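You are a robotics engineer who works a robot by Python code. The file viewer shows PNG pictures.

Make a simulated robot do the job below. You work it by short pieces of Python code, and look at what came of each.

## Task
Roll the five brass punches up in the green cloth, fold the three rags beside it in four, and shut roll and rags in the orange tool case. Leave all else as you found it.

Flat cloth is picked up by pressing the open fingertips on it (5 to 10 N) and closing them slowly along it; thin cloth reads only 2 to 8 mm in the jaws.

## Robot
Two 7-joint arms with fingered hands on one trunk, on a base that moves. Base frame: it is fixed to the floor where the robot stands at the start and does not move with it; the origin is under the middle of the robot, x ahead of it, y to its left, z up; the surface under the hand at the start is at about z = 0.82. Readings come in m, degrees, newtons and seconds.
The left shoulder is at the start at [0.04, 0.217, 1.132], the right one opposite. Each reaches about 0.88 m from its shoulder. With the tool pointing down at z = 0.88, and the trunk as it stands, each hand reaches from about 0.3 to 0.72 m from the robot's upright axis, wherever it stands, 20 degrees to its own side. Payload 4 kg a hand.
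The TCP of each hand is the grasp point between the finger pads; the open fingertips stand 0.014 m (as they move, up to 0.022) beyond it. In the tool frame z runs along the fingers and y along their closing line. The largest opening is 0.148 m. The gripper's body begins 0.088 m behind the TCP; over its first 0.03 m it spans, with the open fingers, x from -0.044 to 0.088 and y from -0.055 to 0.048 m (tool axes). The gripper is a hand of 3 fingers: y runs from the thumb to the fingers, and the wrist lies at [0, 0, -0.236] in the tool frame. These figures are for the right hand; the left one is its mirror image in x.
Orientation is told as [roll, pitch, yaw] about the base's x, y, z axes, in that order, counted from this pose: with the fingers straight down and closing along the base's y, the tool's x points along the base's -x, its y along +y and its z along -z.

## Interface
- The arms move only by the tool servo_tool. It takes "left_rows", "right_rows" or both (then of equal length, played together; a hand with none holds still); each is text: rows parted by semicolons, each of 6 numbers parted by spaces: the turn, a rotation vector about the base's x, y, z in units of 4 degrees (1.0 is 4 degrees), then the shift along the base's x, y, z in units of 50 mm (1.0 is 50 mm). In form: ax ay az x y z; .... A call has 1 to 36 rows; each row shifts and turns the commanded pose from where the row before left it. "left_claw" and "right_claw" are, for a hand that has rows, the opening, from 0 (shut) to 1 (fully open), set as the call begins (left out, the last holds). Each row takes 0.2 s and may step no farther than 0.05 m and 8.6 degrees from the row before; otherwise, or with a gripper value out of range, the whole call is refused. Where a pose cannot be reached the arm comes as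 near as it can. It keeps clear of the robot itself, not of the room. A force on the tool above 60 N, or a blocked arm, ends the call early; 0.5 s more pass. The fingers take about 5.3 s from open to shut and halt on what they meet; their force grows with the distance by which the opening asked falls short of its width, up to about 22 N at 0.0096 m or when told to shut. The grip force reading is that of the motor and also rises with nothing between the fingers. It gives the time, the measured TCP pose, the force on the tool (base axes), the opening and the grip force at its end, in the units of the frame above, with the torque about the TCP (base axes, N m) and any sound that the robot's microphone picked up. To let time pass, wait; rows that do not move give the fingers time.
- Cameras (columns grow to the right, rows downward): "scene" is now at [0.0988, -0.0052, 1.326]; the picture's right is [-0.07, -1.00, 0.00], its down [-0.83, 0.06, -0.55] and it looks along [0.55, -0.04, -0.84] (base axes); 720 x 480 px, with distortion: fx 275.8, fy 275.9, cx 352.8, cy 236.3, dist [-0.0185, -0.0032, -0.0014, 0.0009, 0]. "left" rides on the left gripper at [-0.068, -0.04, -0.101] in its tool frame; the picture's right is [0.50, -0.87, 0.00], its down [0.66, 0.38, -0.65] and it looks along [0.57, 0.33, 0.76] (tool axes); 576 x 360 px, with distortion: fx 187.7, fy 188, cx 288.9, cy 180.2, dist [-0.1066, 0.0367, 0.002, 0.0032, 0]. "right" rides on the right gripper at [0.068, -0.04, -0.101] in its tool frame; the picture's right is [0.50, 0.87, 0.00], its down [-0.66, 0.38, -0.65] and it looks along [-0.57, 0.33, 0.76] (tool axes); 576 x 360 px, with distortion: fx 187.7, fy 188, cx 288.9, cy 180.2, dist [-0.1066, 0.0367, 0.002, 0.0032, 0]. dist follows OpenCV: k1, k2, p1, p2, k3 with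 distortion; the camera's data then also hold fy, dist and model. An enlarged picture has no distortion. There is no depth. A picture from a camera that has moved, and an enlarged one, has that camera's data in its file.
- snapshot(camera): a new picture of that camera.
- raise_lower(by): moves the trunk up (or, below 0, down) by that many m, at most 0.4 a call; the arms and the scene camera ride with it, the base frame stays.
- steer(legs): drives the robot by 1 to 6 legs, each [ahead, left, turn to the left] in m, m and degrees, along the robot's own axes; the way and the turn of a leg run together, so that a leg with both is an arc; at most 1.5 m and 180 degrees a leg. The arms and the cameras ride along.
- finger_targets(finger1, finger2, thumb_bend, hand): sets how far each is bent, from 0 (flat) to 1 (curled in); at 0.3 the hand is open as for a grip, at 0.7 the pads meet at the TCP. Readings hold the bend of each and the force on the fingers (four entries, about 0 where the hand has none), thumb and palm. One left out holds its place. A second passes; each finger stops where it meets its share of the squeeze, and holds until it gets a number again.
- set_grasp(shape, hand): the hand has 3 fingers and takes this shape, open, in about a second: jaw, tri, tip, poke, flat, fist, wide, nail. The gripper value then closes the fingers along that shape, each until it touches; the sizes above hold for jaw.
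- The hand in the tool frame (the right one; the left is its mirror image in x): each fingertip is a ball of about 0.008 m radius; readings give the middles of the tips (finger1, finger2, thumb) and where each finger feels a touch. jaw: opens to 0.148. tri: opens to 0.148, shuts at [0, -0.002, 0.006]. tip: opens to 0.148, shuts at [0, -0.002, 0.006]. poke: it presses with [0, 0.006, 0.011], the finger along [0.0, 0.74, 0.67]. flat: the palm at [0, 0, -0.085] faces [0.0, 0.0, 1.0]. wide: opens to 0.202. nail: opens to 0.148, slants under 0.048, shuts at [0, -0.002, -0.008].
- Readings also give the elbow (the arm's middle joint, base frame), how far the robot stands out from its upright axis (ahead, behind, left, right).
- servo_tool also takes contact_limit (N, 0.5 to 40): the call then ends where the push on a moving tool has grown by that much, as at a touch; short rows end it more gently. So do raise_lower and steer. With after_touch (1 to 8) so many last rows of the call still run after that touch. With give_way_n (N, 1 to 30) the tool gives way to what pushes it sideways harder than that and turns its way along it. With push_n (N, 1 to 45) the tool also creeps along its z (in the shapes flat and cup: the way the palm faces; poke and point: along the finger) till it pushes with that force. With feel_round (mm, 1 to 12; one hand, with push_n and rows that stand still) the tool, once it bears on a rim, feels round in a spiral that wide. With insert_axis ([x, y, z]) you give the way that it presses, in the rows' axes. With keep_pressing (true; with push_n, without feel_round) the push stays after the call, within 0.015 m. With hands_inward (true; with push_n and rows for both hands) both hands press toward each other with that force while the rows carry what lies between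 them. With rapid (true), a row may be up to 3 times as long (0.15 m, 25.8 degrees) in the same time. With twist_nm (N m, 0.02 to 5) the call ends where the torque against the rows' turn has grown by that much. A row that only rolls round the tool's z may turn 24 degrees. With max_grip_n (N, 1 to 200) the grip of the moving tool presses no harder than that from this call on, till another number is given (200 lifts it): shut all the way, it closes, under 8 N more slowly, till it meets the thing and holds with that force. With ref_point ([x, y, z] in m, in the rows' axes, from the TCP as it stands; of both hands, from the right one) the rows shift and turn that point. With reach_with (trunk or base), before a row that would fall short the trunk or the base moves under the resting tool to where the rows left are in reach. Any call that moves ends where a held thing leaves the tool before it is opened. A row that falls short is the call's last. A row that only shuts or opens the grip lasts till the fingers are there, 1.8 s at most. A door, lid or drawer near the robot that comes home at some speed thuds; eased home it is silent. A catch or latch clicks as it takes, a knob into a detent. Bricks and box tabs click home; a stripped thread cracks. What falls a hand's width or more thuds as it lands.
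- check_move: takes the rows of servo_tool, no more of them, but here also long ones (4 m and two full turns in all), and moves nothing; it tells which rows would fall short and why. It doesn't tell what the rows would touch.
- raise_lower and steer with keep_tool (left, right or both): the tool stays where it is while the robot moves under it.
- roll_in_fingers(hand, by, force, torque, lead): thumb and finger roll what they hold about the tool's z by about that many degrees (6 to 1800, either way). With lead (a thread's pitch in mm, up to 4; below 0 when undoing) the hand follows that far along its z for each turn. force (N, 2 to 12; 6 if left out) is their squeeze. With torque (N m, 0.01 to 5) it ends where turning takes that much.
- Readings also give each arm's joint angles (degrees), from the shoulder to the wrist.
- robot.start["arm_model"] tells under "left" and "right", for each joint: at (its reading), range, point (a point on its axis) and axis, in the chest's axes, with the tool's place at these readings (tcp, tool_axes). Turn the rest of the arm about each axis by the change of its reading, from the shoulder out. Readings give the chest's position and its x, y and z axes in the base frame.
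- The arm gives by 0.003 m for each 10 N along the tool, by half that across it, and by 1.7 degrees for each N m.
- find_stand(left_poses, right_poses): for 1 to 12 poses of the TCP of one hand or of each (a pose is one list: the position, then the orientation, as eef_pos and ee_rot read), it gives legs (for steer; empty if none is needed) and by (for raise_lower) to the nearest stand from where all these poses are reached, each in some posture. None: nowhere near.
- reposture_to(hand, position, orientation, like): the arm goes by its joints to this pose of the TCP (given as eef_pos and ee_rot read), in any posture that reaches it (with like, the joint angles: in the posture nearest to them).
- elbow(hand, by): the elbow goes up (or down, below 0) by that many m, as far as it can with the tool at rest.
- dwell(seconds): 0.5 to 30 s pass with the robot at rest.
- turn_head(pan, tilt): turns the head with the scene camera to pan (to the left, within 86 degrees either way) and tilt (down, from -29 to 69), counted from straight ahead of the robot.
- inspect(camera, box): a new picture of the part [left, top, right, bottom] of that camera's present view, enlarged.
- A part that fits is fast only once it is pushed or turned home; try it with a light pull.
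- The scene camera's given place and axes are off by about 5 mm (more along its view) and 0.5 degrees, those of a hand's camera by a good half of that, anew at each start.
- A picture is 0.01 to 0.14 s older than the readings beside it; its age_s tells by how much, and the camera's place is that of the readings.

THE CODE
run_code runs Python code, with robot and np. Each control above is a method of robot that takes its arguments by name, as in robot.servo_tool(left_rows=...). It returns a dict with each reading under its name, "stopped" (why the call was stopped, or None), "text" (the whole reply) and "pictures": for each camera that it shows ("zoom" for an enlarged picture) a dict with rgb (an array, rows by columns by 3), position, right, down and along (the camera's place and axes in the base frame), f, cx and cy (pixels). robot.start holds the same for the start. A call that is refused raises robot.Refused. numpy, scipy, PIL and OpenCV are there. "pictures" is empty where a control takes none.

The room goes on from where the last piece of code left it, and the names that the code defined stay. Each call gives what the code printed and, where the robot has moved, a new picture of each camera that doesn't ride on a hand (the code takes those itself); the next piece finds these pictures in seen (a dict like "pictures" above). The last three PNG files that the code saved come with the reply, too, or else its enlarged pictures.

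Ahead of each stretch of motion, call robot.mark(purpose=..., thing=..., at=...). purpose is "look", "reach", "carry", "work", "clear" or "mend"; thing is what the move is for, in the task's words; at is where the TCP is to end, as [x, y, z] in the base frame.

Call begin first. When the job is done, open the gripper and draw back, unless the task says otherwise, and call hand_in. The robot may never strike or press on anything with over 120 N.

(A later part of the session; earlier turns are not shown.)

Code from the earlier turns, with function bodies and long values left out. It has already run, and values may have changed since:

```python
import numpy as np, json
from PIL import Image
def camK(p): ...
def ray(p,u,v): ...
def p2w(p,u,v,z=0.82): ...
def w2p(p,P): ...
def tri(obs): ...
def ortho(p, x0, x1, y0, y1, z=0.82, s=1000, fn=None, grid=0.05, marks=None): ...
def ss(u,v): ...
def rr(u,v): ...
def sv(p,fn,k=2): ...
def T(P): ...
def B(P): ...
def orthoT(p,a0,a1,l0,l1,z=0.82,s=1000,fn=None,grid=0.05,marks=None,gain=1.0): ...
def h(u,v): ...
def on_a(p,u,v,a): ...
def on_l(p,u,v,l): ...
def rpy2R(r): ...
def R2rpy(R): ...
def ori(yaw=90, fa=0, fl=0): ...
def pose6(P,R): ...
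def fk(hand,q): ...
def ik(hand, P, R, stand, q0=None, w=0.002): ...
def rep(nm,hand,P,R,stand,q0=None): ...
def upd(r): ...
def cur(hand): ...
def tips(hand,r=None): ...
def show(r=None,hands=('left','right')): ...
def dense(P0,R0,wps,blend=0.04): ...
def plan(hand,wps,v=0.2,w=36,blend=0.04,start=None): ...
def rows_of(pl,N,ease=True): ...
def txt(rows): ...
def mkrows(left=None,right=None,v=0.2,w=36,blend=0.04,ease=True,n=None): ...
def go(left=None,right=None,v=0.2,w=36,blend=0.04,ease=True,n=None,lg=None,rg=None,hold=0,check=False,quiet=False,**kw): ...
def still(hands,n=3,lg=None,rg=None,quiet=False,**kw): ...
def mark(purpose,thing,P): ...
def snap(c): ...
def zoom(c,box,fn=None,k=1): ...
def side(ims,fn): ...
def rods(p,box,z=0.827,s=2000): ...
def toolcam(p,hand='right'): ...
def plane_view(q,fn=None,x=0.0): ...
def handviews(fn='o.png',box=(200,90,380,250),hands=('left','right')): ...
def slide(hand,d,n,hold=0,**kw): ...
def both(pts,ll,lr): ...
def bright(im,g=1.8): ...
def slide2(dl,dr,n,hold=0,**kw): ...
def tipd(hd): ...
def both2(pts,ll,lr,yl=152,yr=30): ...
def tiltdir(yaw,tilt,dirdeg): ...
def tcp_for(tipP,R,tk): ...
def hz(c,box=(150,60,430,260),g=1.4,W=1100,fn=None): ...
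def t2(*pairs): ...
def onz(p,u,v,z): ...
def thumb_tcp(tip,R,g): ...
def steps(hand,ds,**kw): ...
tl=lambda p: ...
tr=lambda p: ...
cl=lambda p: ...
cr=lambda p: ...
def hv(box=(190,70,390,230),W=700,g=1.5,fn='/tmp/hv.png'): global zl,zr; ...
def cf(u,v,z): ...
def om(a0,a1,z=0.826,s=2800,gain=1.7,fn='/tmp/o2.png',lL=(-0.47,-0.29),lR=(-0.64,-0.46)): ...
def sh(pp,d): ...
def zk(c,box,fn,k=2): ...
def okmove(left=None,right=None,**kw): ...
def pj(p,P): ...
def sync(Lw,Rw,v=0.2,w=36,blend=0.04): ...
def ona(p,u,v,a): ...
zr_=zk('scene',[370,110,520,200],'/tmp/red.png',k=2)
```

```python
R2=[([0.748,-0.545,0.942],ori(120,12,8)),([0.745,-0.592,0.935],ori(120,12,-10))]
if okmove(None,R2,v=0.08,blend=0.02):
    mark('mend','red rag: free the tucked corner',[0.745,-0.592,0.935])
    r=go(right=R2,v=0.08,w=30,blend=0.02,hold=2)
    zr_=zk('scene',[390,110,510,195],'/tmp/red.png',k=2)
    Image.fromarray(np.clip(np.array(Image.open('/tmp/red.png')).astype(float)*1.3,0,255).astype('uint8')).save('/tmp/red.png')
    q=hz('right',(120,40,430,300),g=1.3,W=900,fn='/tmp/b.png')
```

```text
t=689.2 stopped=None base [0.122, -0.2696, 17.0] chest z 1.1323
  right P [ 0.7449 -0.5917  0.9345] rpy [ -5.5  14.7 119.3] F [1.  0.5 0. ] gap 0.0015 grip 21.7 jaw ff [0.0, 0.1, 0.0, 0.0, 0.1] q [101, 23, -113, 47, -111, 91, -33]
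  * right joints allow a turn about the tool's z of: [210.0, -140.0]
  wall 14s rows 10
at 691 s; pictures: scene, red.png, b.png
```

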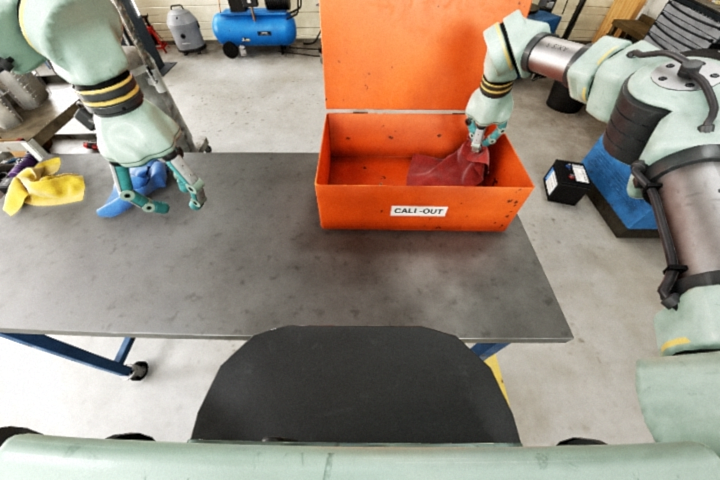

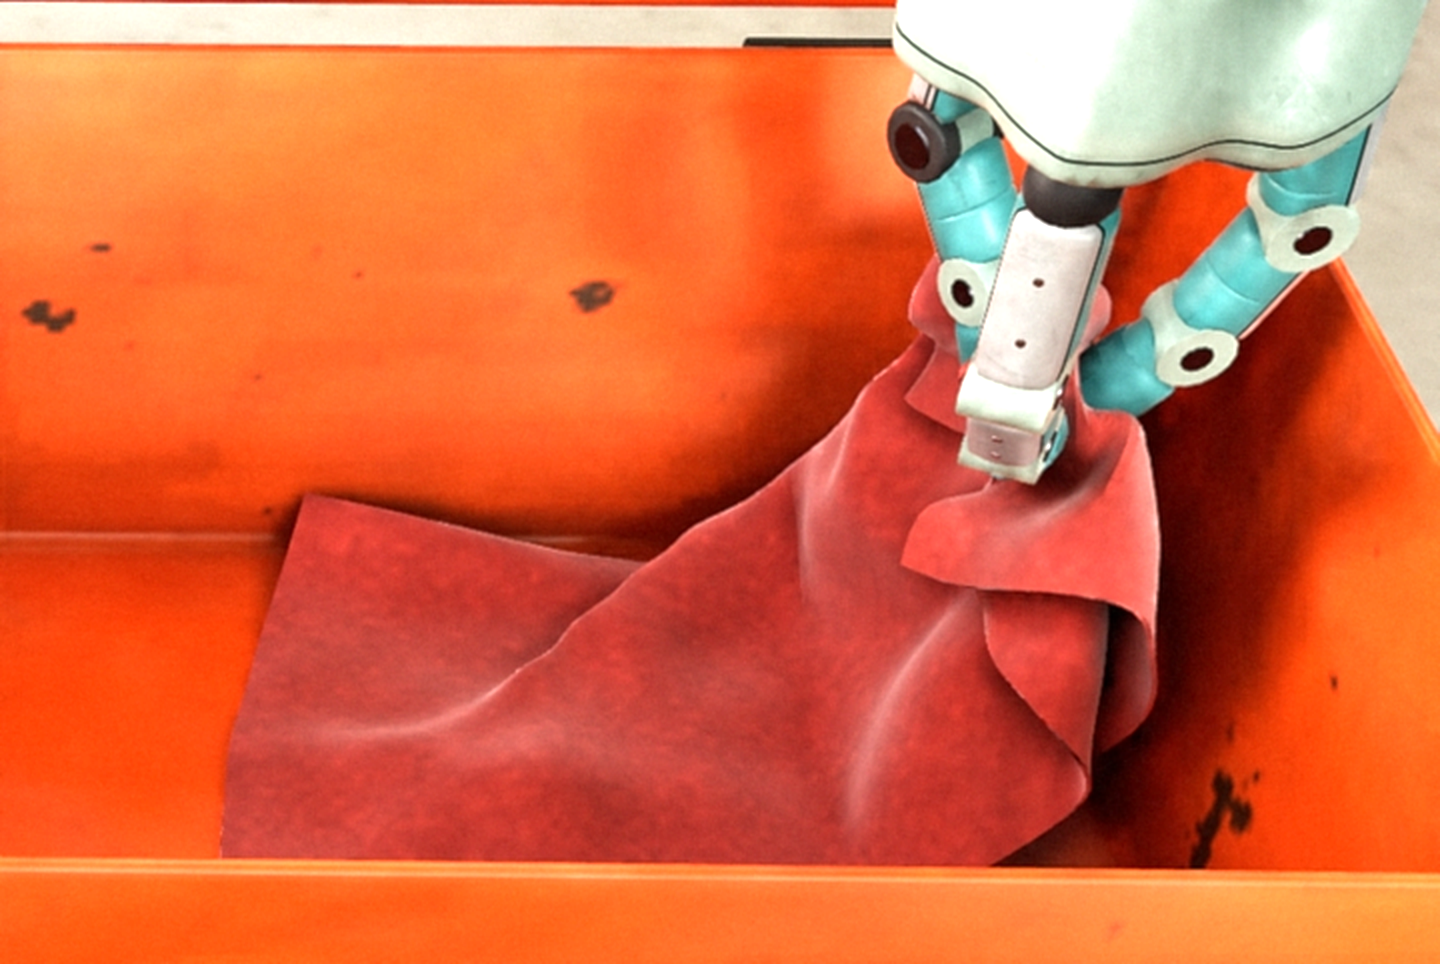

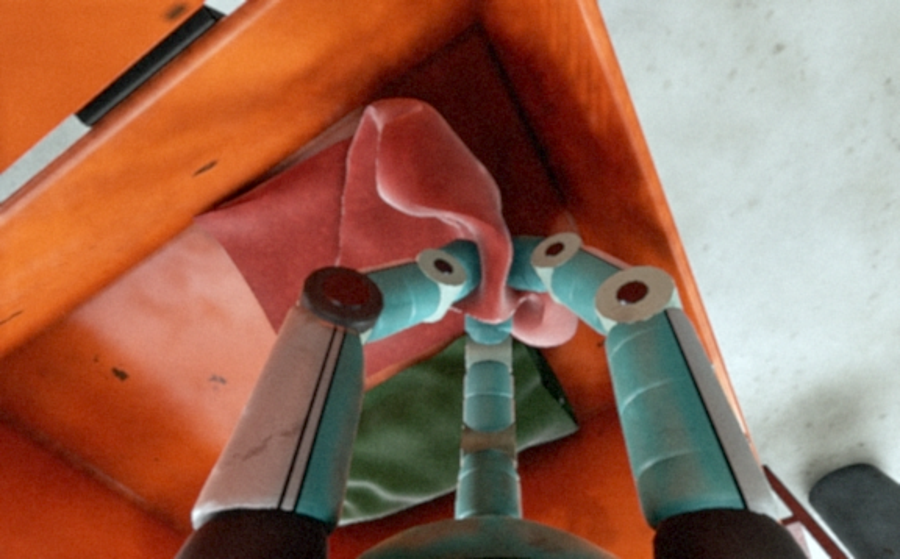

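```python
p=snap('scene')
from PIL import Image
Image.fromarray(p['rgb']).resize((1440,960)).save('s.png')
pr=snap('right')
Image.fromarray(pr['rgb']).resize((1152,720)).save('r.png')
pl=snap('left')
Image.fromarray(pl['rgb']).resize((1152,720)).save('l.png')
```

```text
at 691 s; pictures: s.png, r.png, l.png
```

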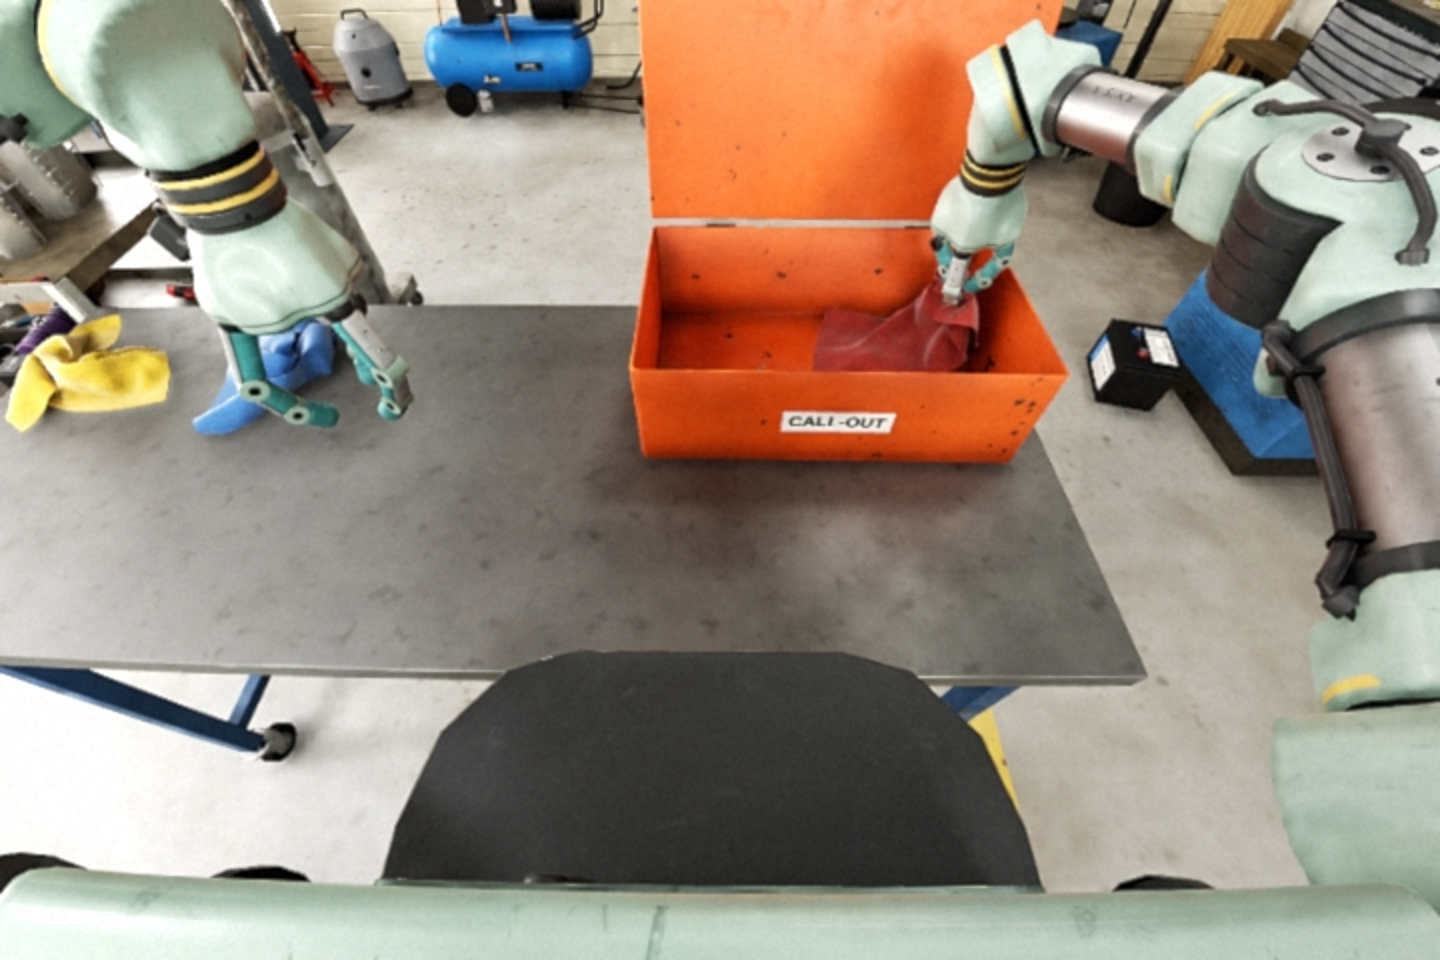

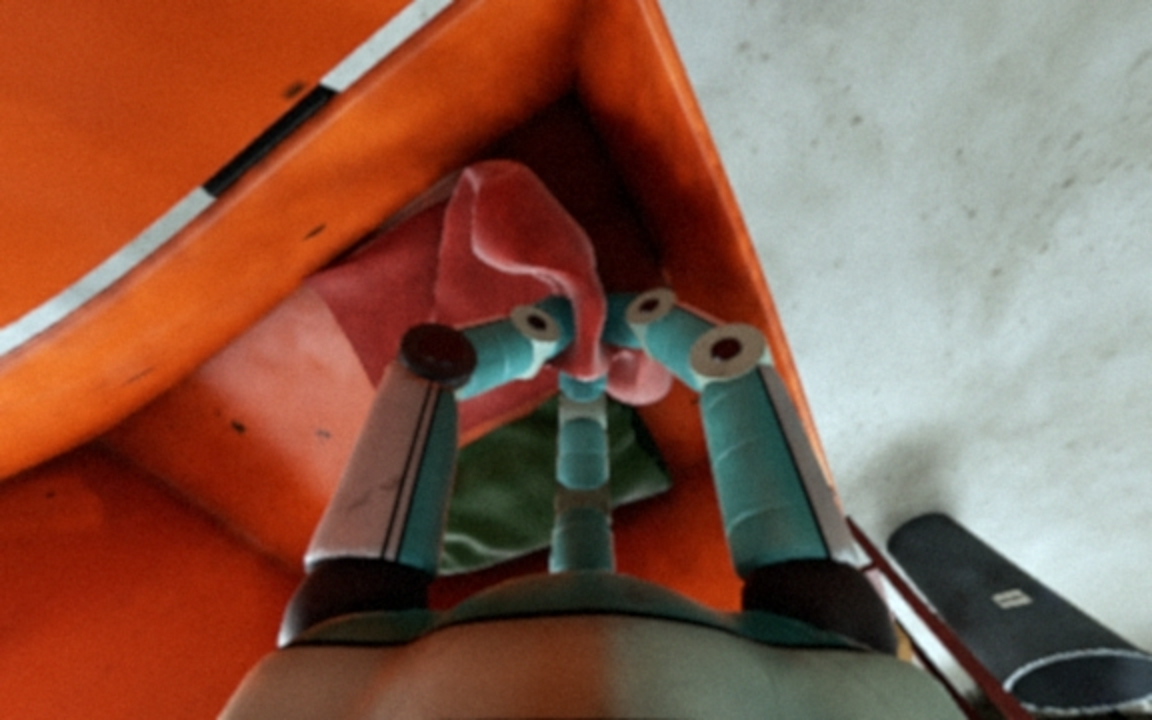

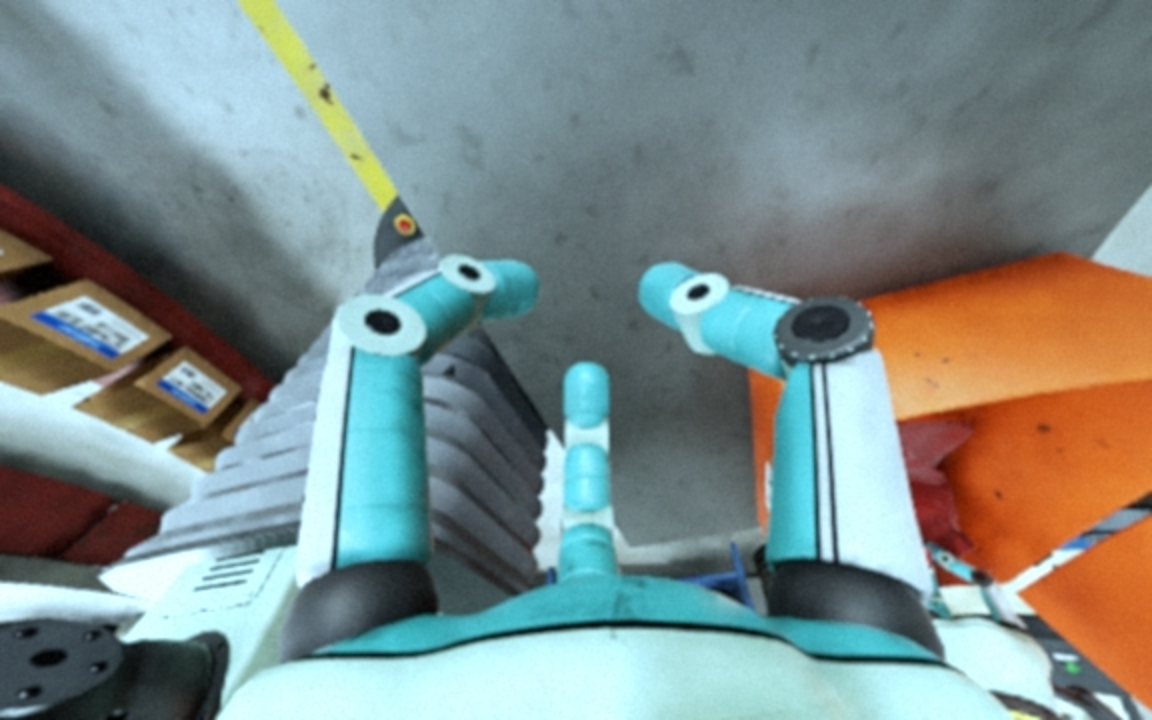

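```python
z1=zk('scene',(390,120,510,200),'z1.png')
z2=hz('right',(130,50,370,250),g=1.5,W=1100,fn='z2.png')
show()
```

```text
t=689.2 stopped=None base [0.122, -0.2696, 17.0] chest z 1.1323
  left P [ 0.4516 -0.0109  1.03  ] rpy [ 0.4 -0.3 99.5] F [0.7 0.9 1.2] gap 0.0401 grip 0.1 jaw ff [0.0, 0.1, 0.1, 0.0, 0.0] q [127, 54, -113, 115, -102, 107, 32]
  right P [ 0.7449 -0.5917  0.9345] rpy [ -5.5  14.7 119.3] F [1.  0.5 0. ] gap 0.0015 grip 21.7 jaw ff [0.0, 0.1, 0.0, 0.0, 0.1] q [101, 23, -113, 47, -111, 91, -33]
  * right joints allow a turn about the tool's z of: [210.0, -140.0]
at 691 s; pictures: z1.png, z2.png
```

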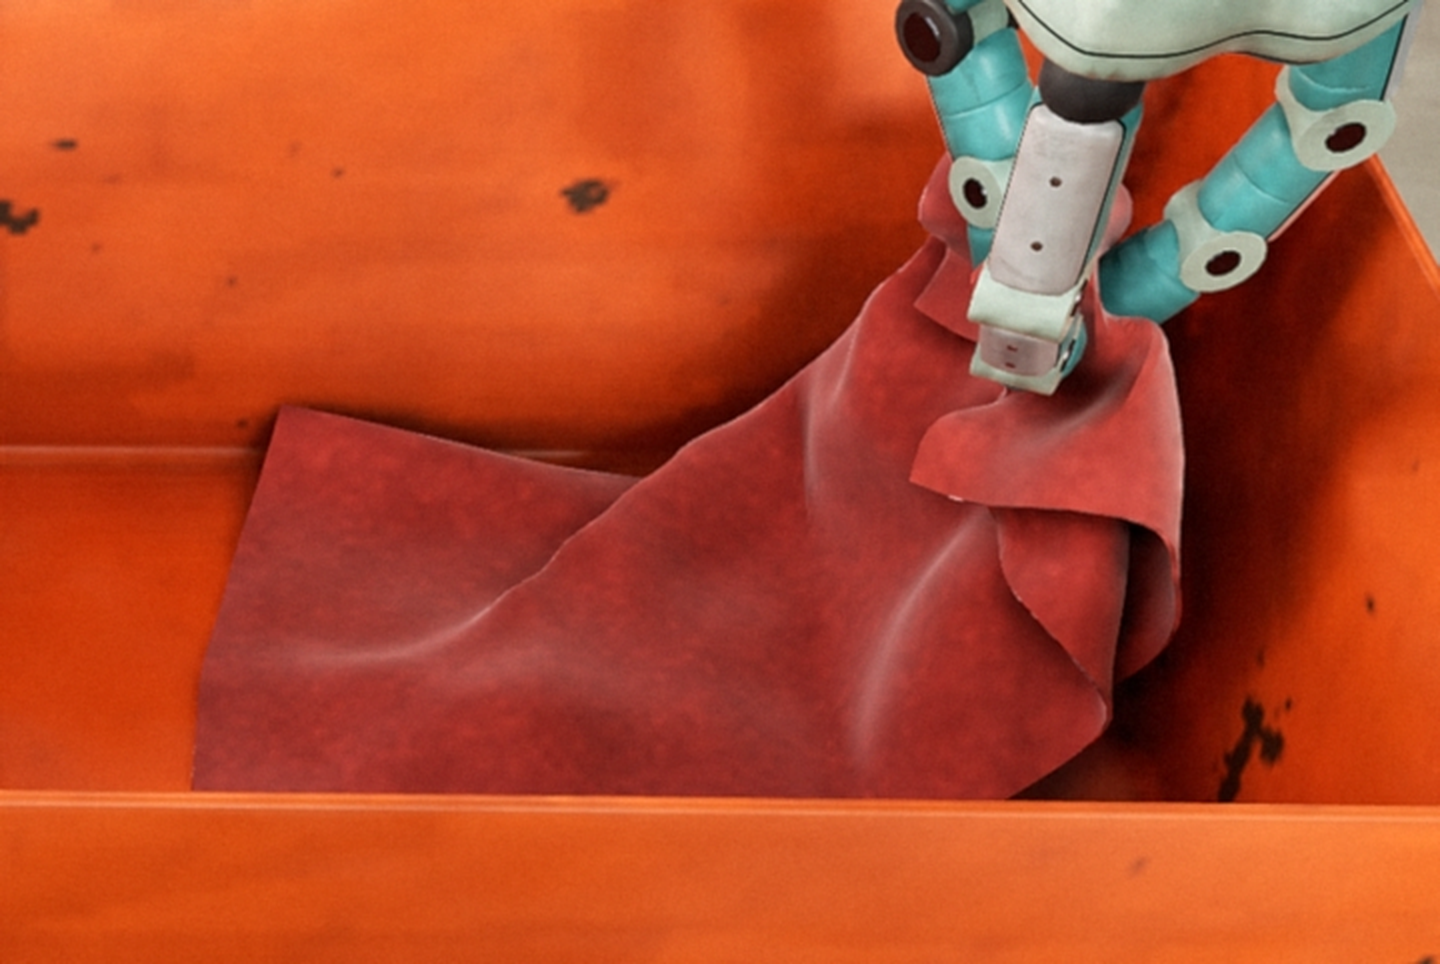

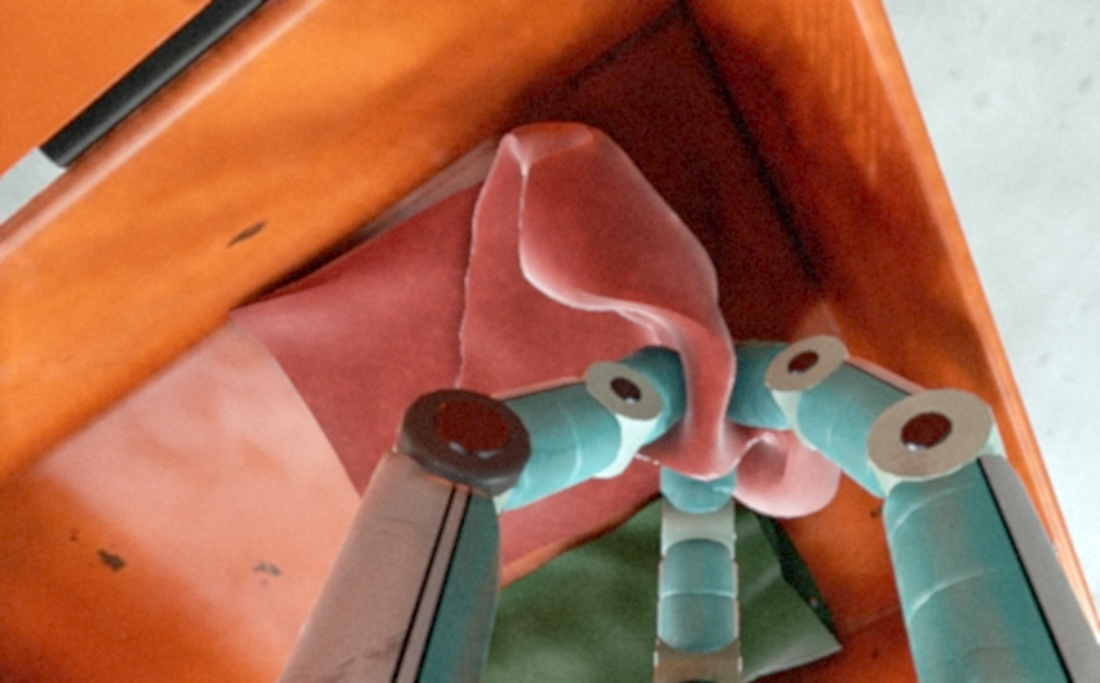

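```python
mark('mend','red rag',(0.435,-0.205,1.15))
R=[((0.738,-0.555,1.03),ori(120,15,-4)),((0.705,-0.52,1.17),ori(120,25,0)),((0.645,-0.48,1.255),ori(120,24,0)),((0.50,-0.34,1.255),ori(120,8,0)),((0.435,-0.205,1.15),ori(120,0,0))]
R=[(np.array(p),r) for p,r in R]
if okmove(None,R,v=0.2):
    go(right=R,v=0.2,hold=2)
    tipd('right')
z1=zk('scene',(220,0,460,240),'z1.png')
z2=hz('right',(130,50,430,280),g=1.3,W=1000,fn='z2.png')
z3=hz('left',(300,60,576,360),g=1.3,W=900,fn='z3.png')
```

```text
t=696.1 stopped=None base [0.122, -0.2696, 17.0] chest z 1.1323
  right P [ 0.4354 -0.2045  1.1499] rpy [ -0.1  -0.2 120.1] F [ 0.6 -0.9  0. ] gap 0.0015 grip 21.9 jaw ff [0.1, 0.0, 0.0, 0.0, 0.0] q [126, 0, -90, 82, -93, 116, 15]
  * right joints allow a turn about the tool's z of: [160.0, -180.0]
  wall 29s rows 23
right tip dist [0.0181, 0.0173, 0.0178] mid [ 0.4341 -0.2051  1.1432]
at 697 s; pictures: scene, z1.png, z2.png, z3.png
```

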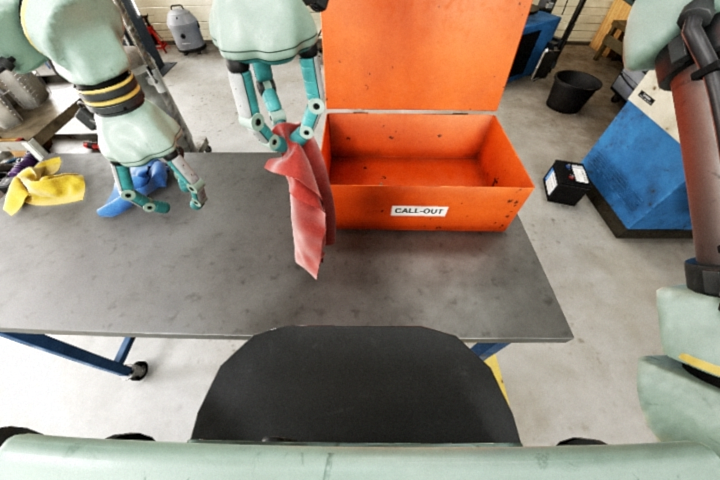

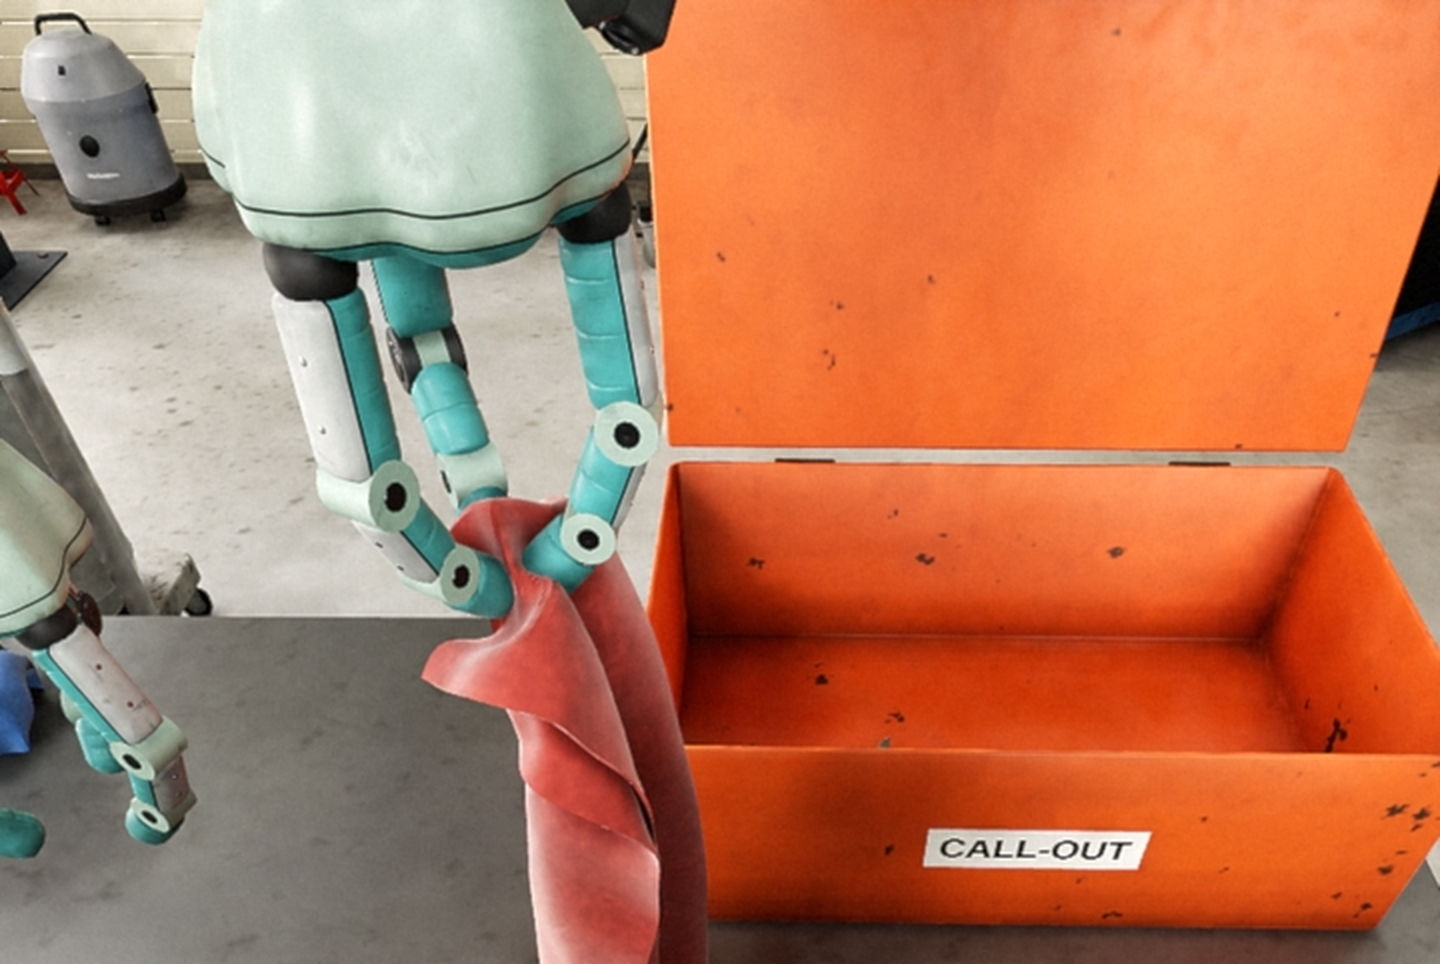

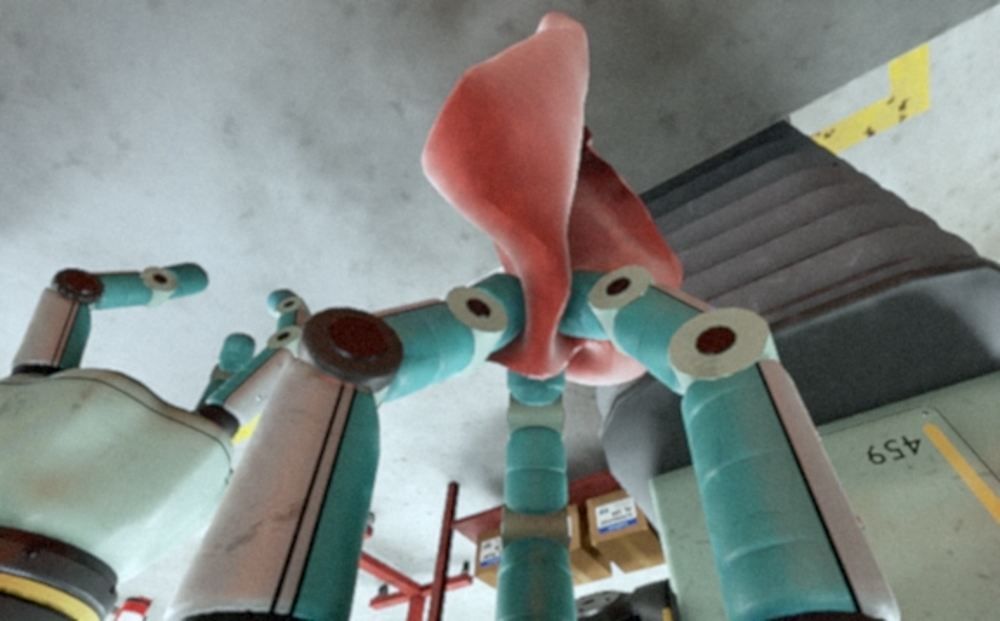

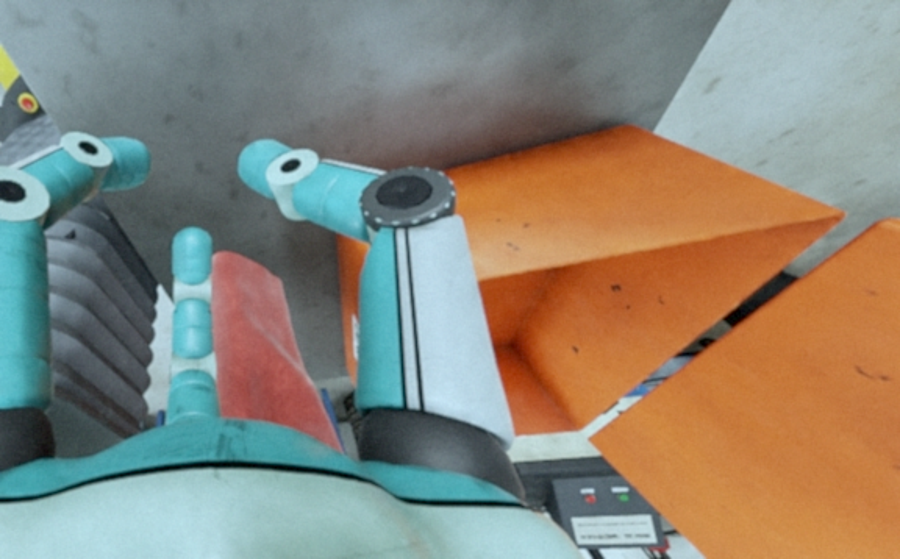

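```python
z1=zk('scene',(200,110,410,310),'z1.png')
pl=snap('left')
z3=hz('left',(330,140,520,340),g=1.3,W=900,fn='z3.png')
```

```text
at 698 s; pictures: z1.png, z3.png
```

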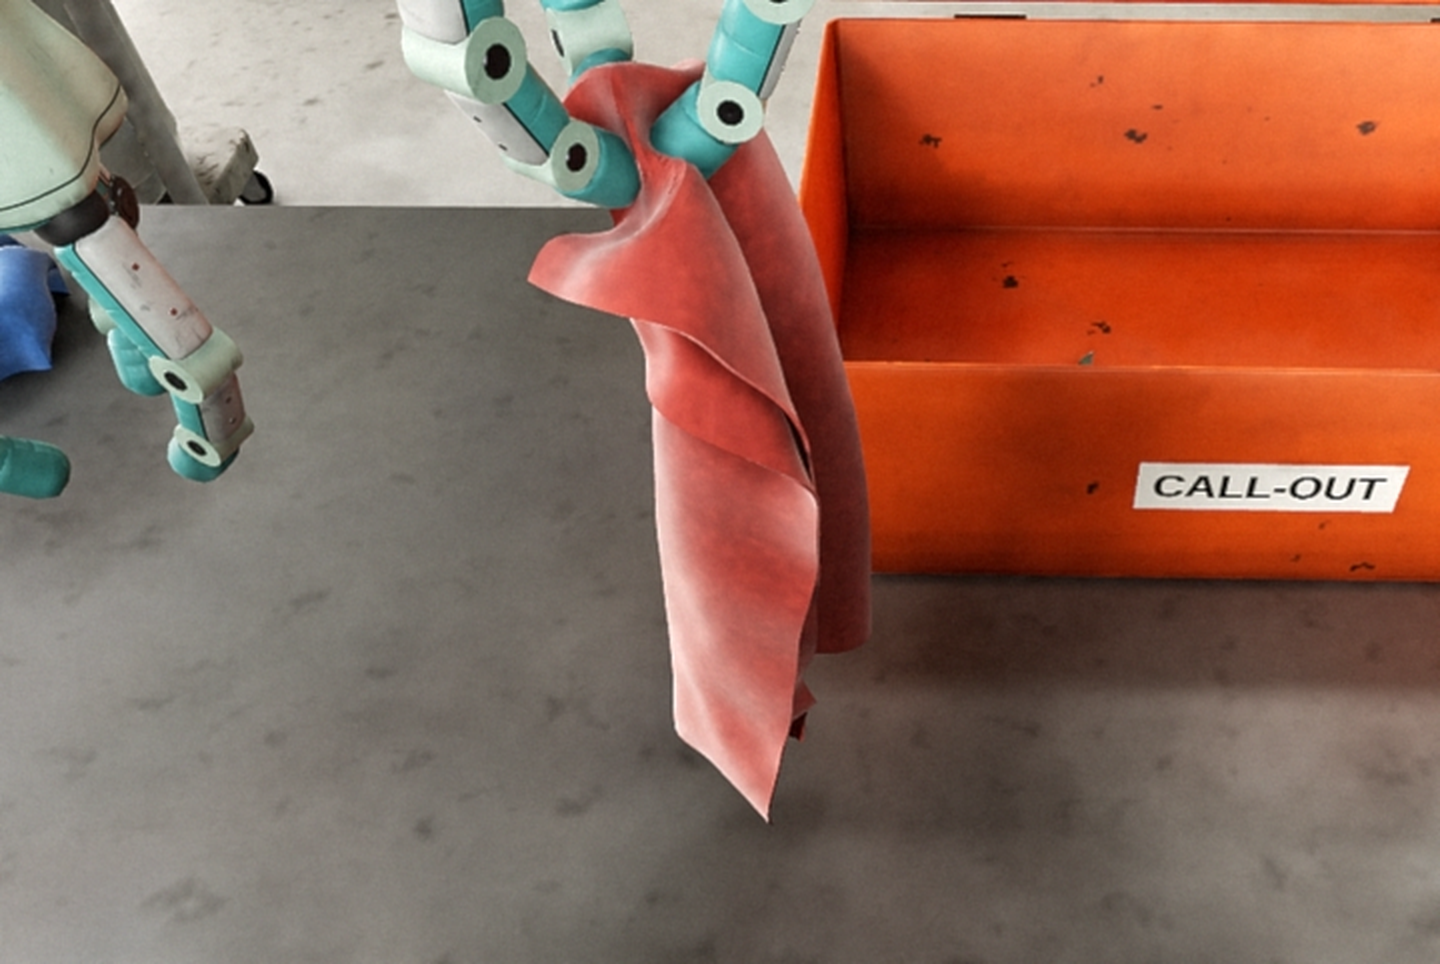

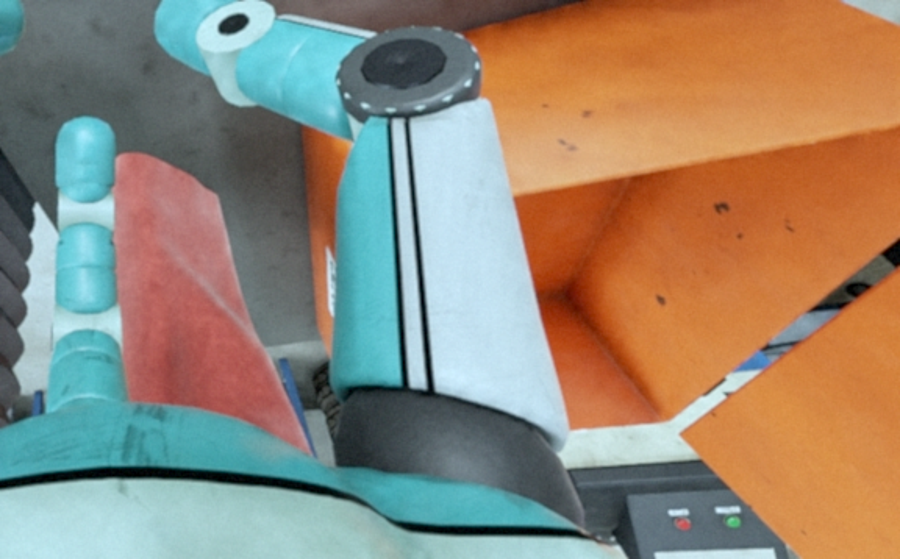

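```python
mark('mend','red rag',(0.435,-0.50,0.838))
R=[((0.435,-0.215,1.112),ori(120,0,0)),((0.435,-0.27,1.075),ori(120,0,5)),((0.435,-0.36,0.985),ori(120,0,10)),((0.435,-0.45,0.89),ori(120,0,5)),((0.435,-0.51,0.842),ori(120,0,0))]
R=[(np.array(p),r) for p,r in R]
if okmove(None,R,v=0.15):
    go(right=R,v=0.15,hold=1)
z1=zk('scene',(280,190,520,330),'z1.png')
z2=hz('right',(100,50,430,280),g=1.3,W=1000,fn='z2.png')
```

```text
t=701.8 stopped=None base [0.122, -0.2696, 17.0] chest z 1.1323
  right P [ 0.4348 -0.5111  0.8439] rpy [ -0.1   0.2 120. ] F [0.6 0.6 4.3] gap 0.0016 grip 22.1 jaw ff [0.0, 0.1, 0.0, 0.0, 0.0] q [96, 49, -109, 126, -122, 90, 20]
  * right joints allow a turn about the tool's z of: [190.0, -200.0]
  wall 23s rows 18
at 702 s; pictures: scene, z1.png, z2.png
```

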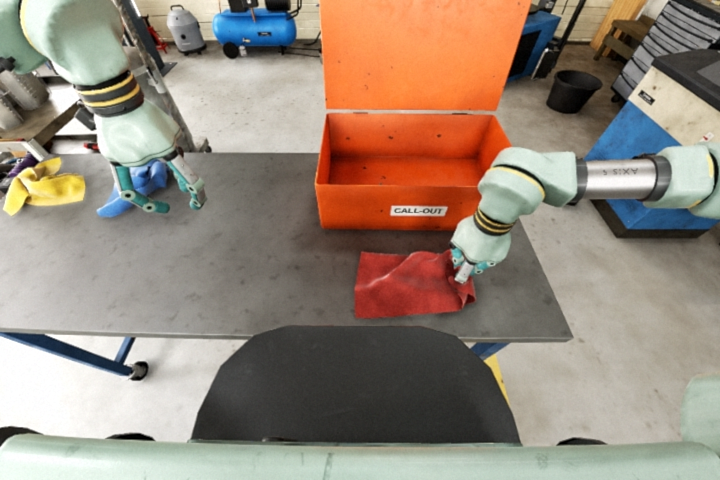

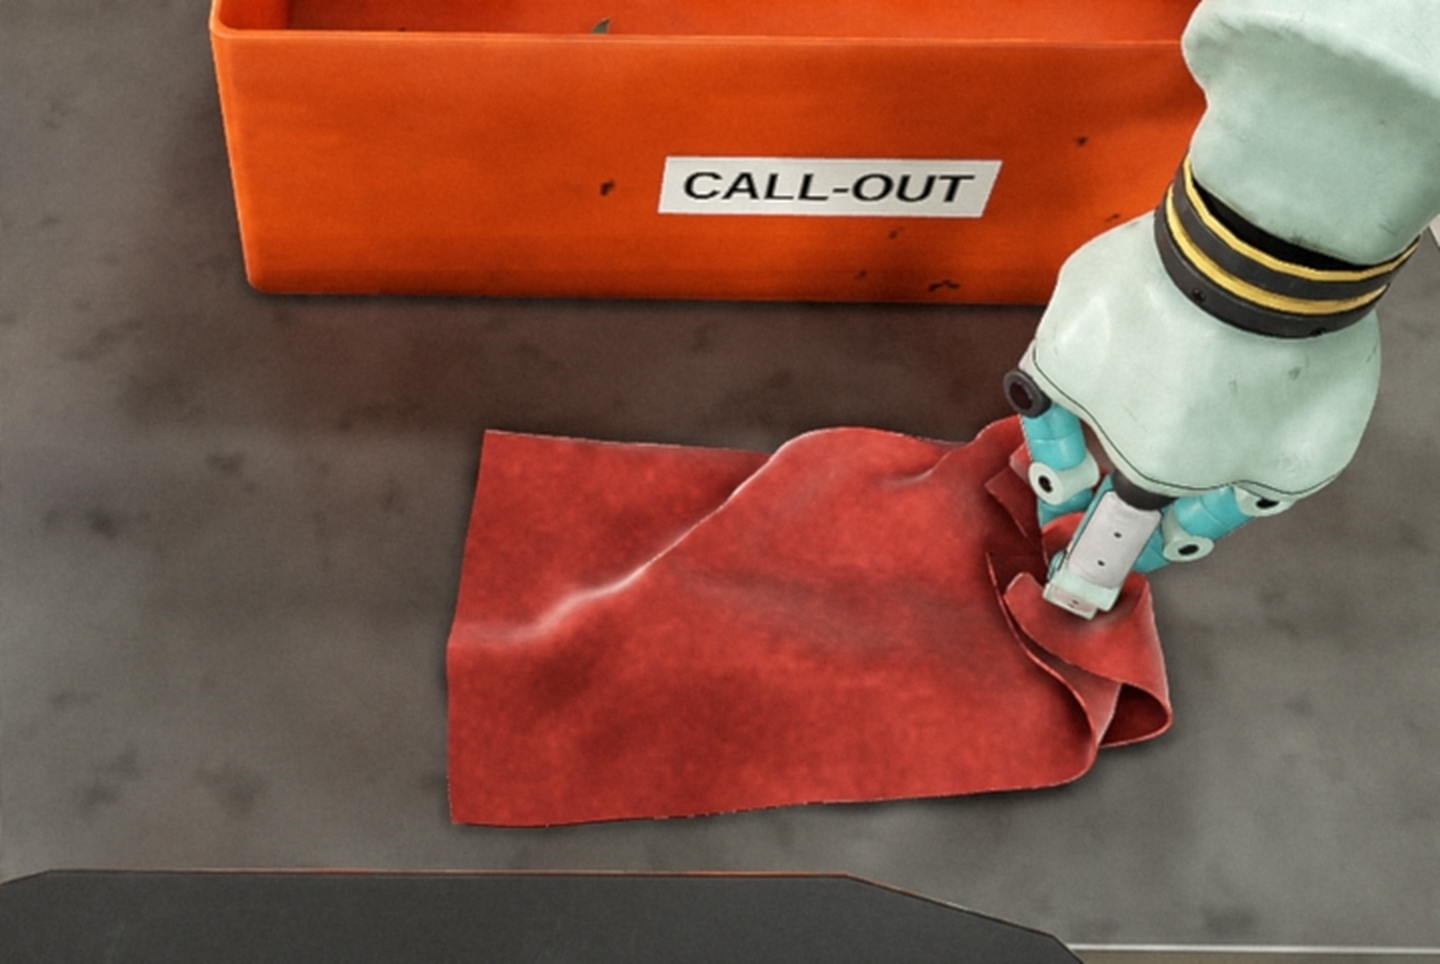

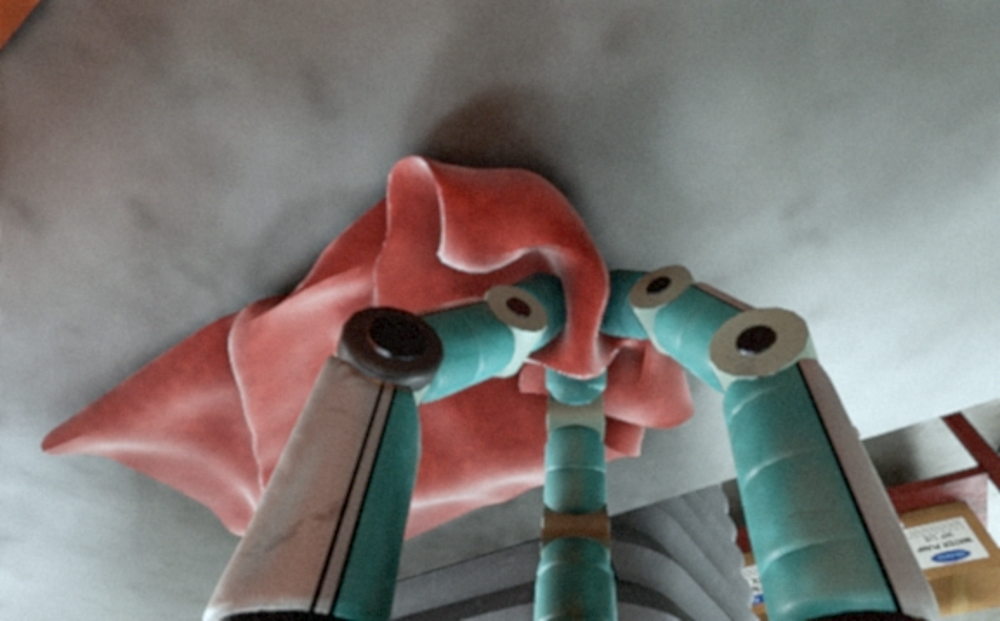

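```python
mark('mend','red rag',(0.435,-0.565,0.852))
R=[((0.435,-0.535,0.858),ori(120,0,25)),((0.435,-0.565,0.852),ori(120,0,52))]
R=[(np.array(p),r) for p,r in R]
if okmove(None,R,v=0.12):
    go(right=R,v=0.12,hold=0,contact_limit=None) if False else go(right=R,v=0.12)
z1=zk('scene',(330,210,550,340),'z1.png')
z2=hz('right',(100,50,430,280),g=1.3,W=1000,fn='z2.png')
```

```text
t=704.9 stopped=None base [0.122, -0.2696, 17.0] chest z 1.1323
  right P [ 0.4341 -0.5645  0.8494] rpy [-32.6 -43.1 132.9] F [ 1.  -0.4 -0.1] gap 0.0016 grip 22.2 jaw ff [0.0, 0.0, 0.1, 0.0, 0.1] q [72, 76, -94, 104, -60, 63, -45]
  * right joints allow a turn about the tool's z of: [230.0, -130.0]
  wall 18s rows 9
at 705 s; pictures: scene, z1.png, z2.png
```

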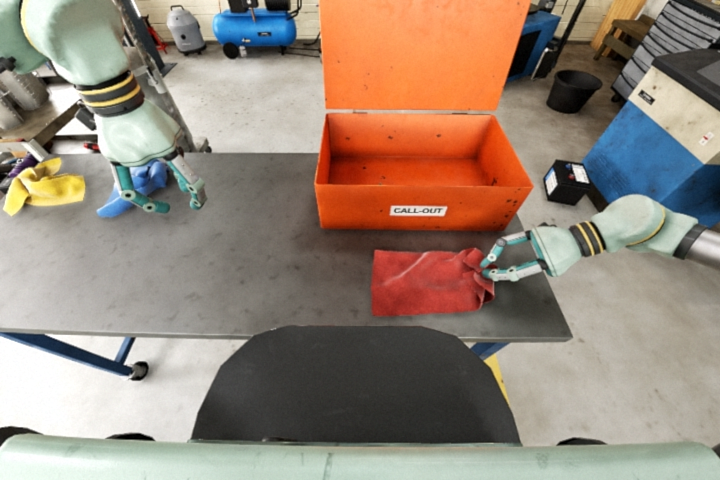

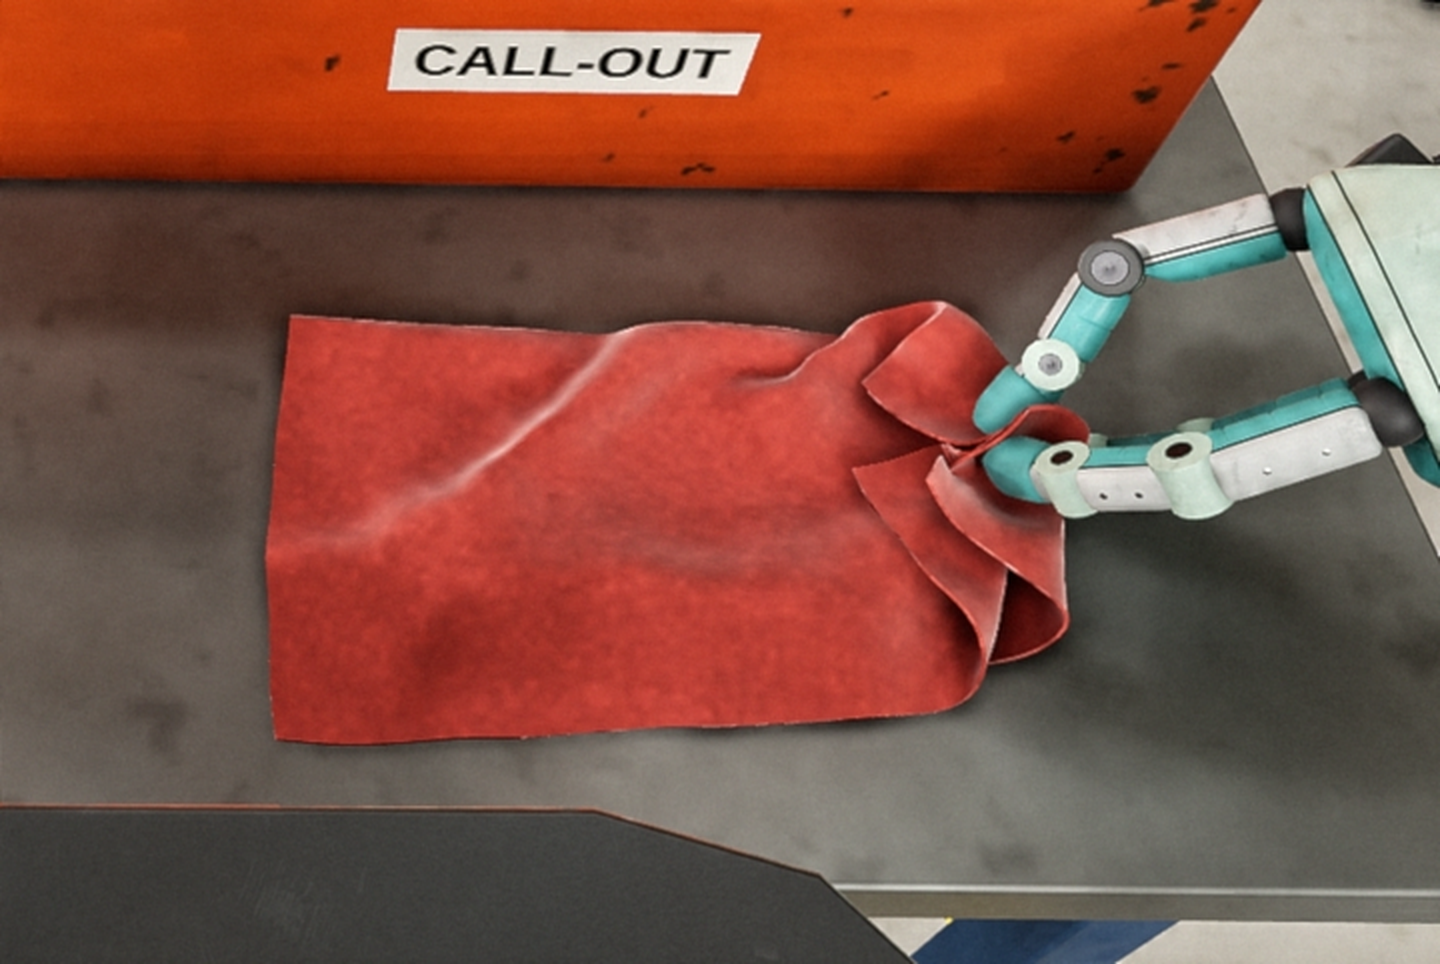

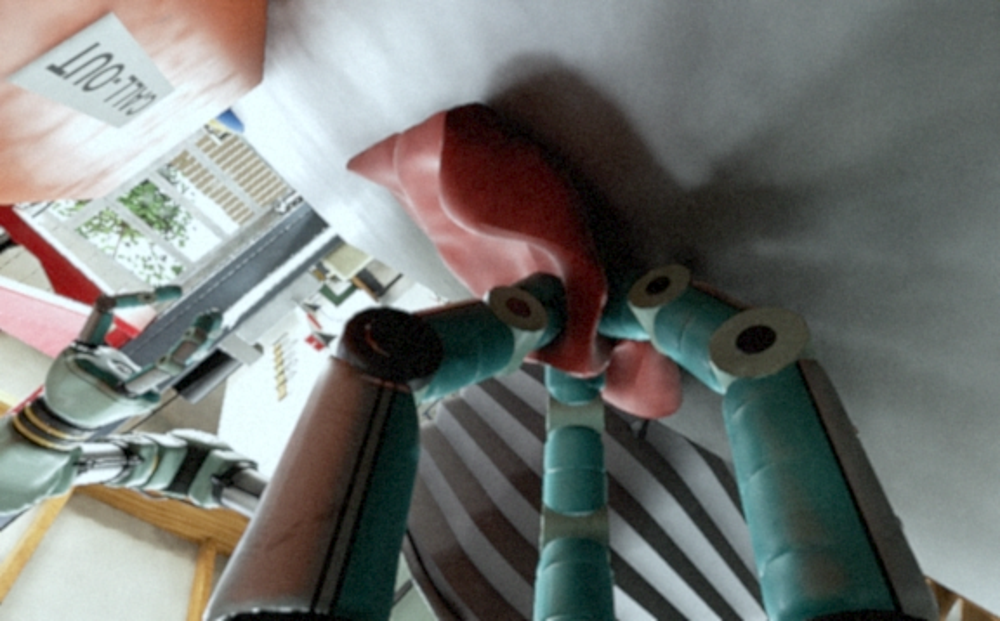

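```python
mark('clear','red rag',(0.435,-0.61,0.92))
still('right',4,rg=0.024,quiet=True)
R=[((0.435,-0.595,0.872),ori(120,0,45)),((0.435,-0.61,0.92),ori(120,0,15))]
R=[(np.array(p),r) for p,r in R]
if okmove(None,R,v=0.12):
    go(right=R,v=0.12,hold=1)
z1=zk('scene',(350,215,530,335),'z1.png')
z2=hz('right',(60,50,400,280),g=1.3,W=1000,fn='z2.png')
```

```text
t=709.0 stopped=None base [0.122, -0.2696, 17.0] chest z 1.1328
  right P [ 0.4347 -0.6097  0.9188] rpy [ -7.6 -12.9 121. ] F [ 0.6 -0.6 -0.8] gap 0.0243 grip 0.0 jaw ff [0.0, 0.0, 0.1, 0.0, 0.0] q [98, 73, -97, 118, -105, 94, -14]
  * right joints allow a turn about the tool's z of: [190.0, -160.0]
  wall 7s rows 9
at 709 s; pictures: scene, z1.png, z2.png
```

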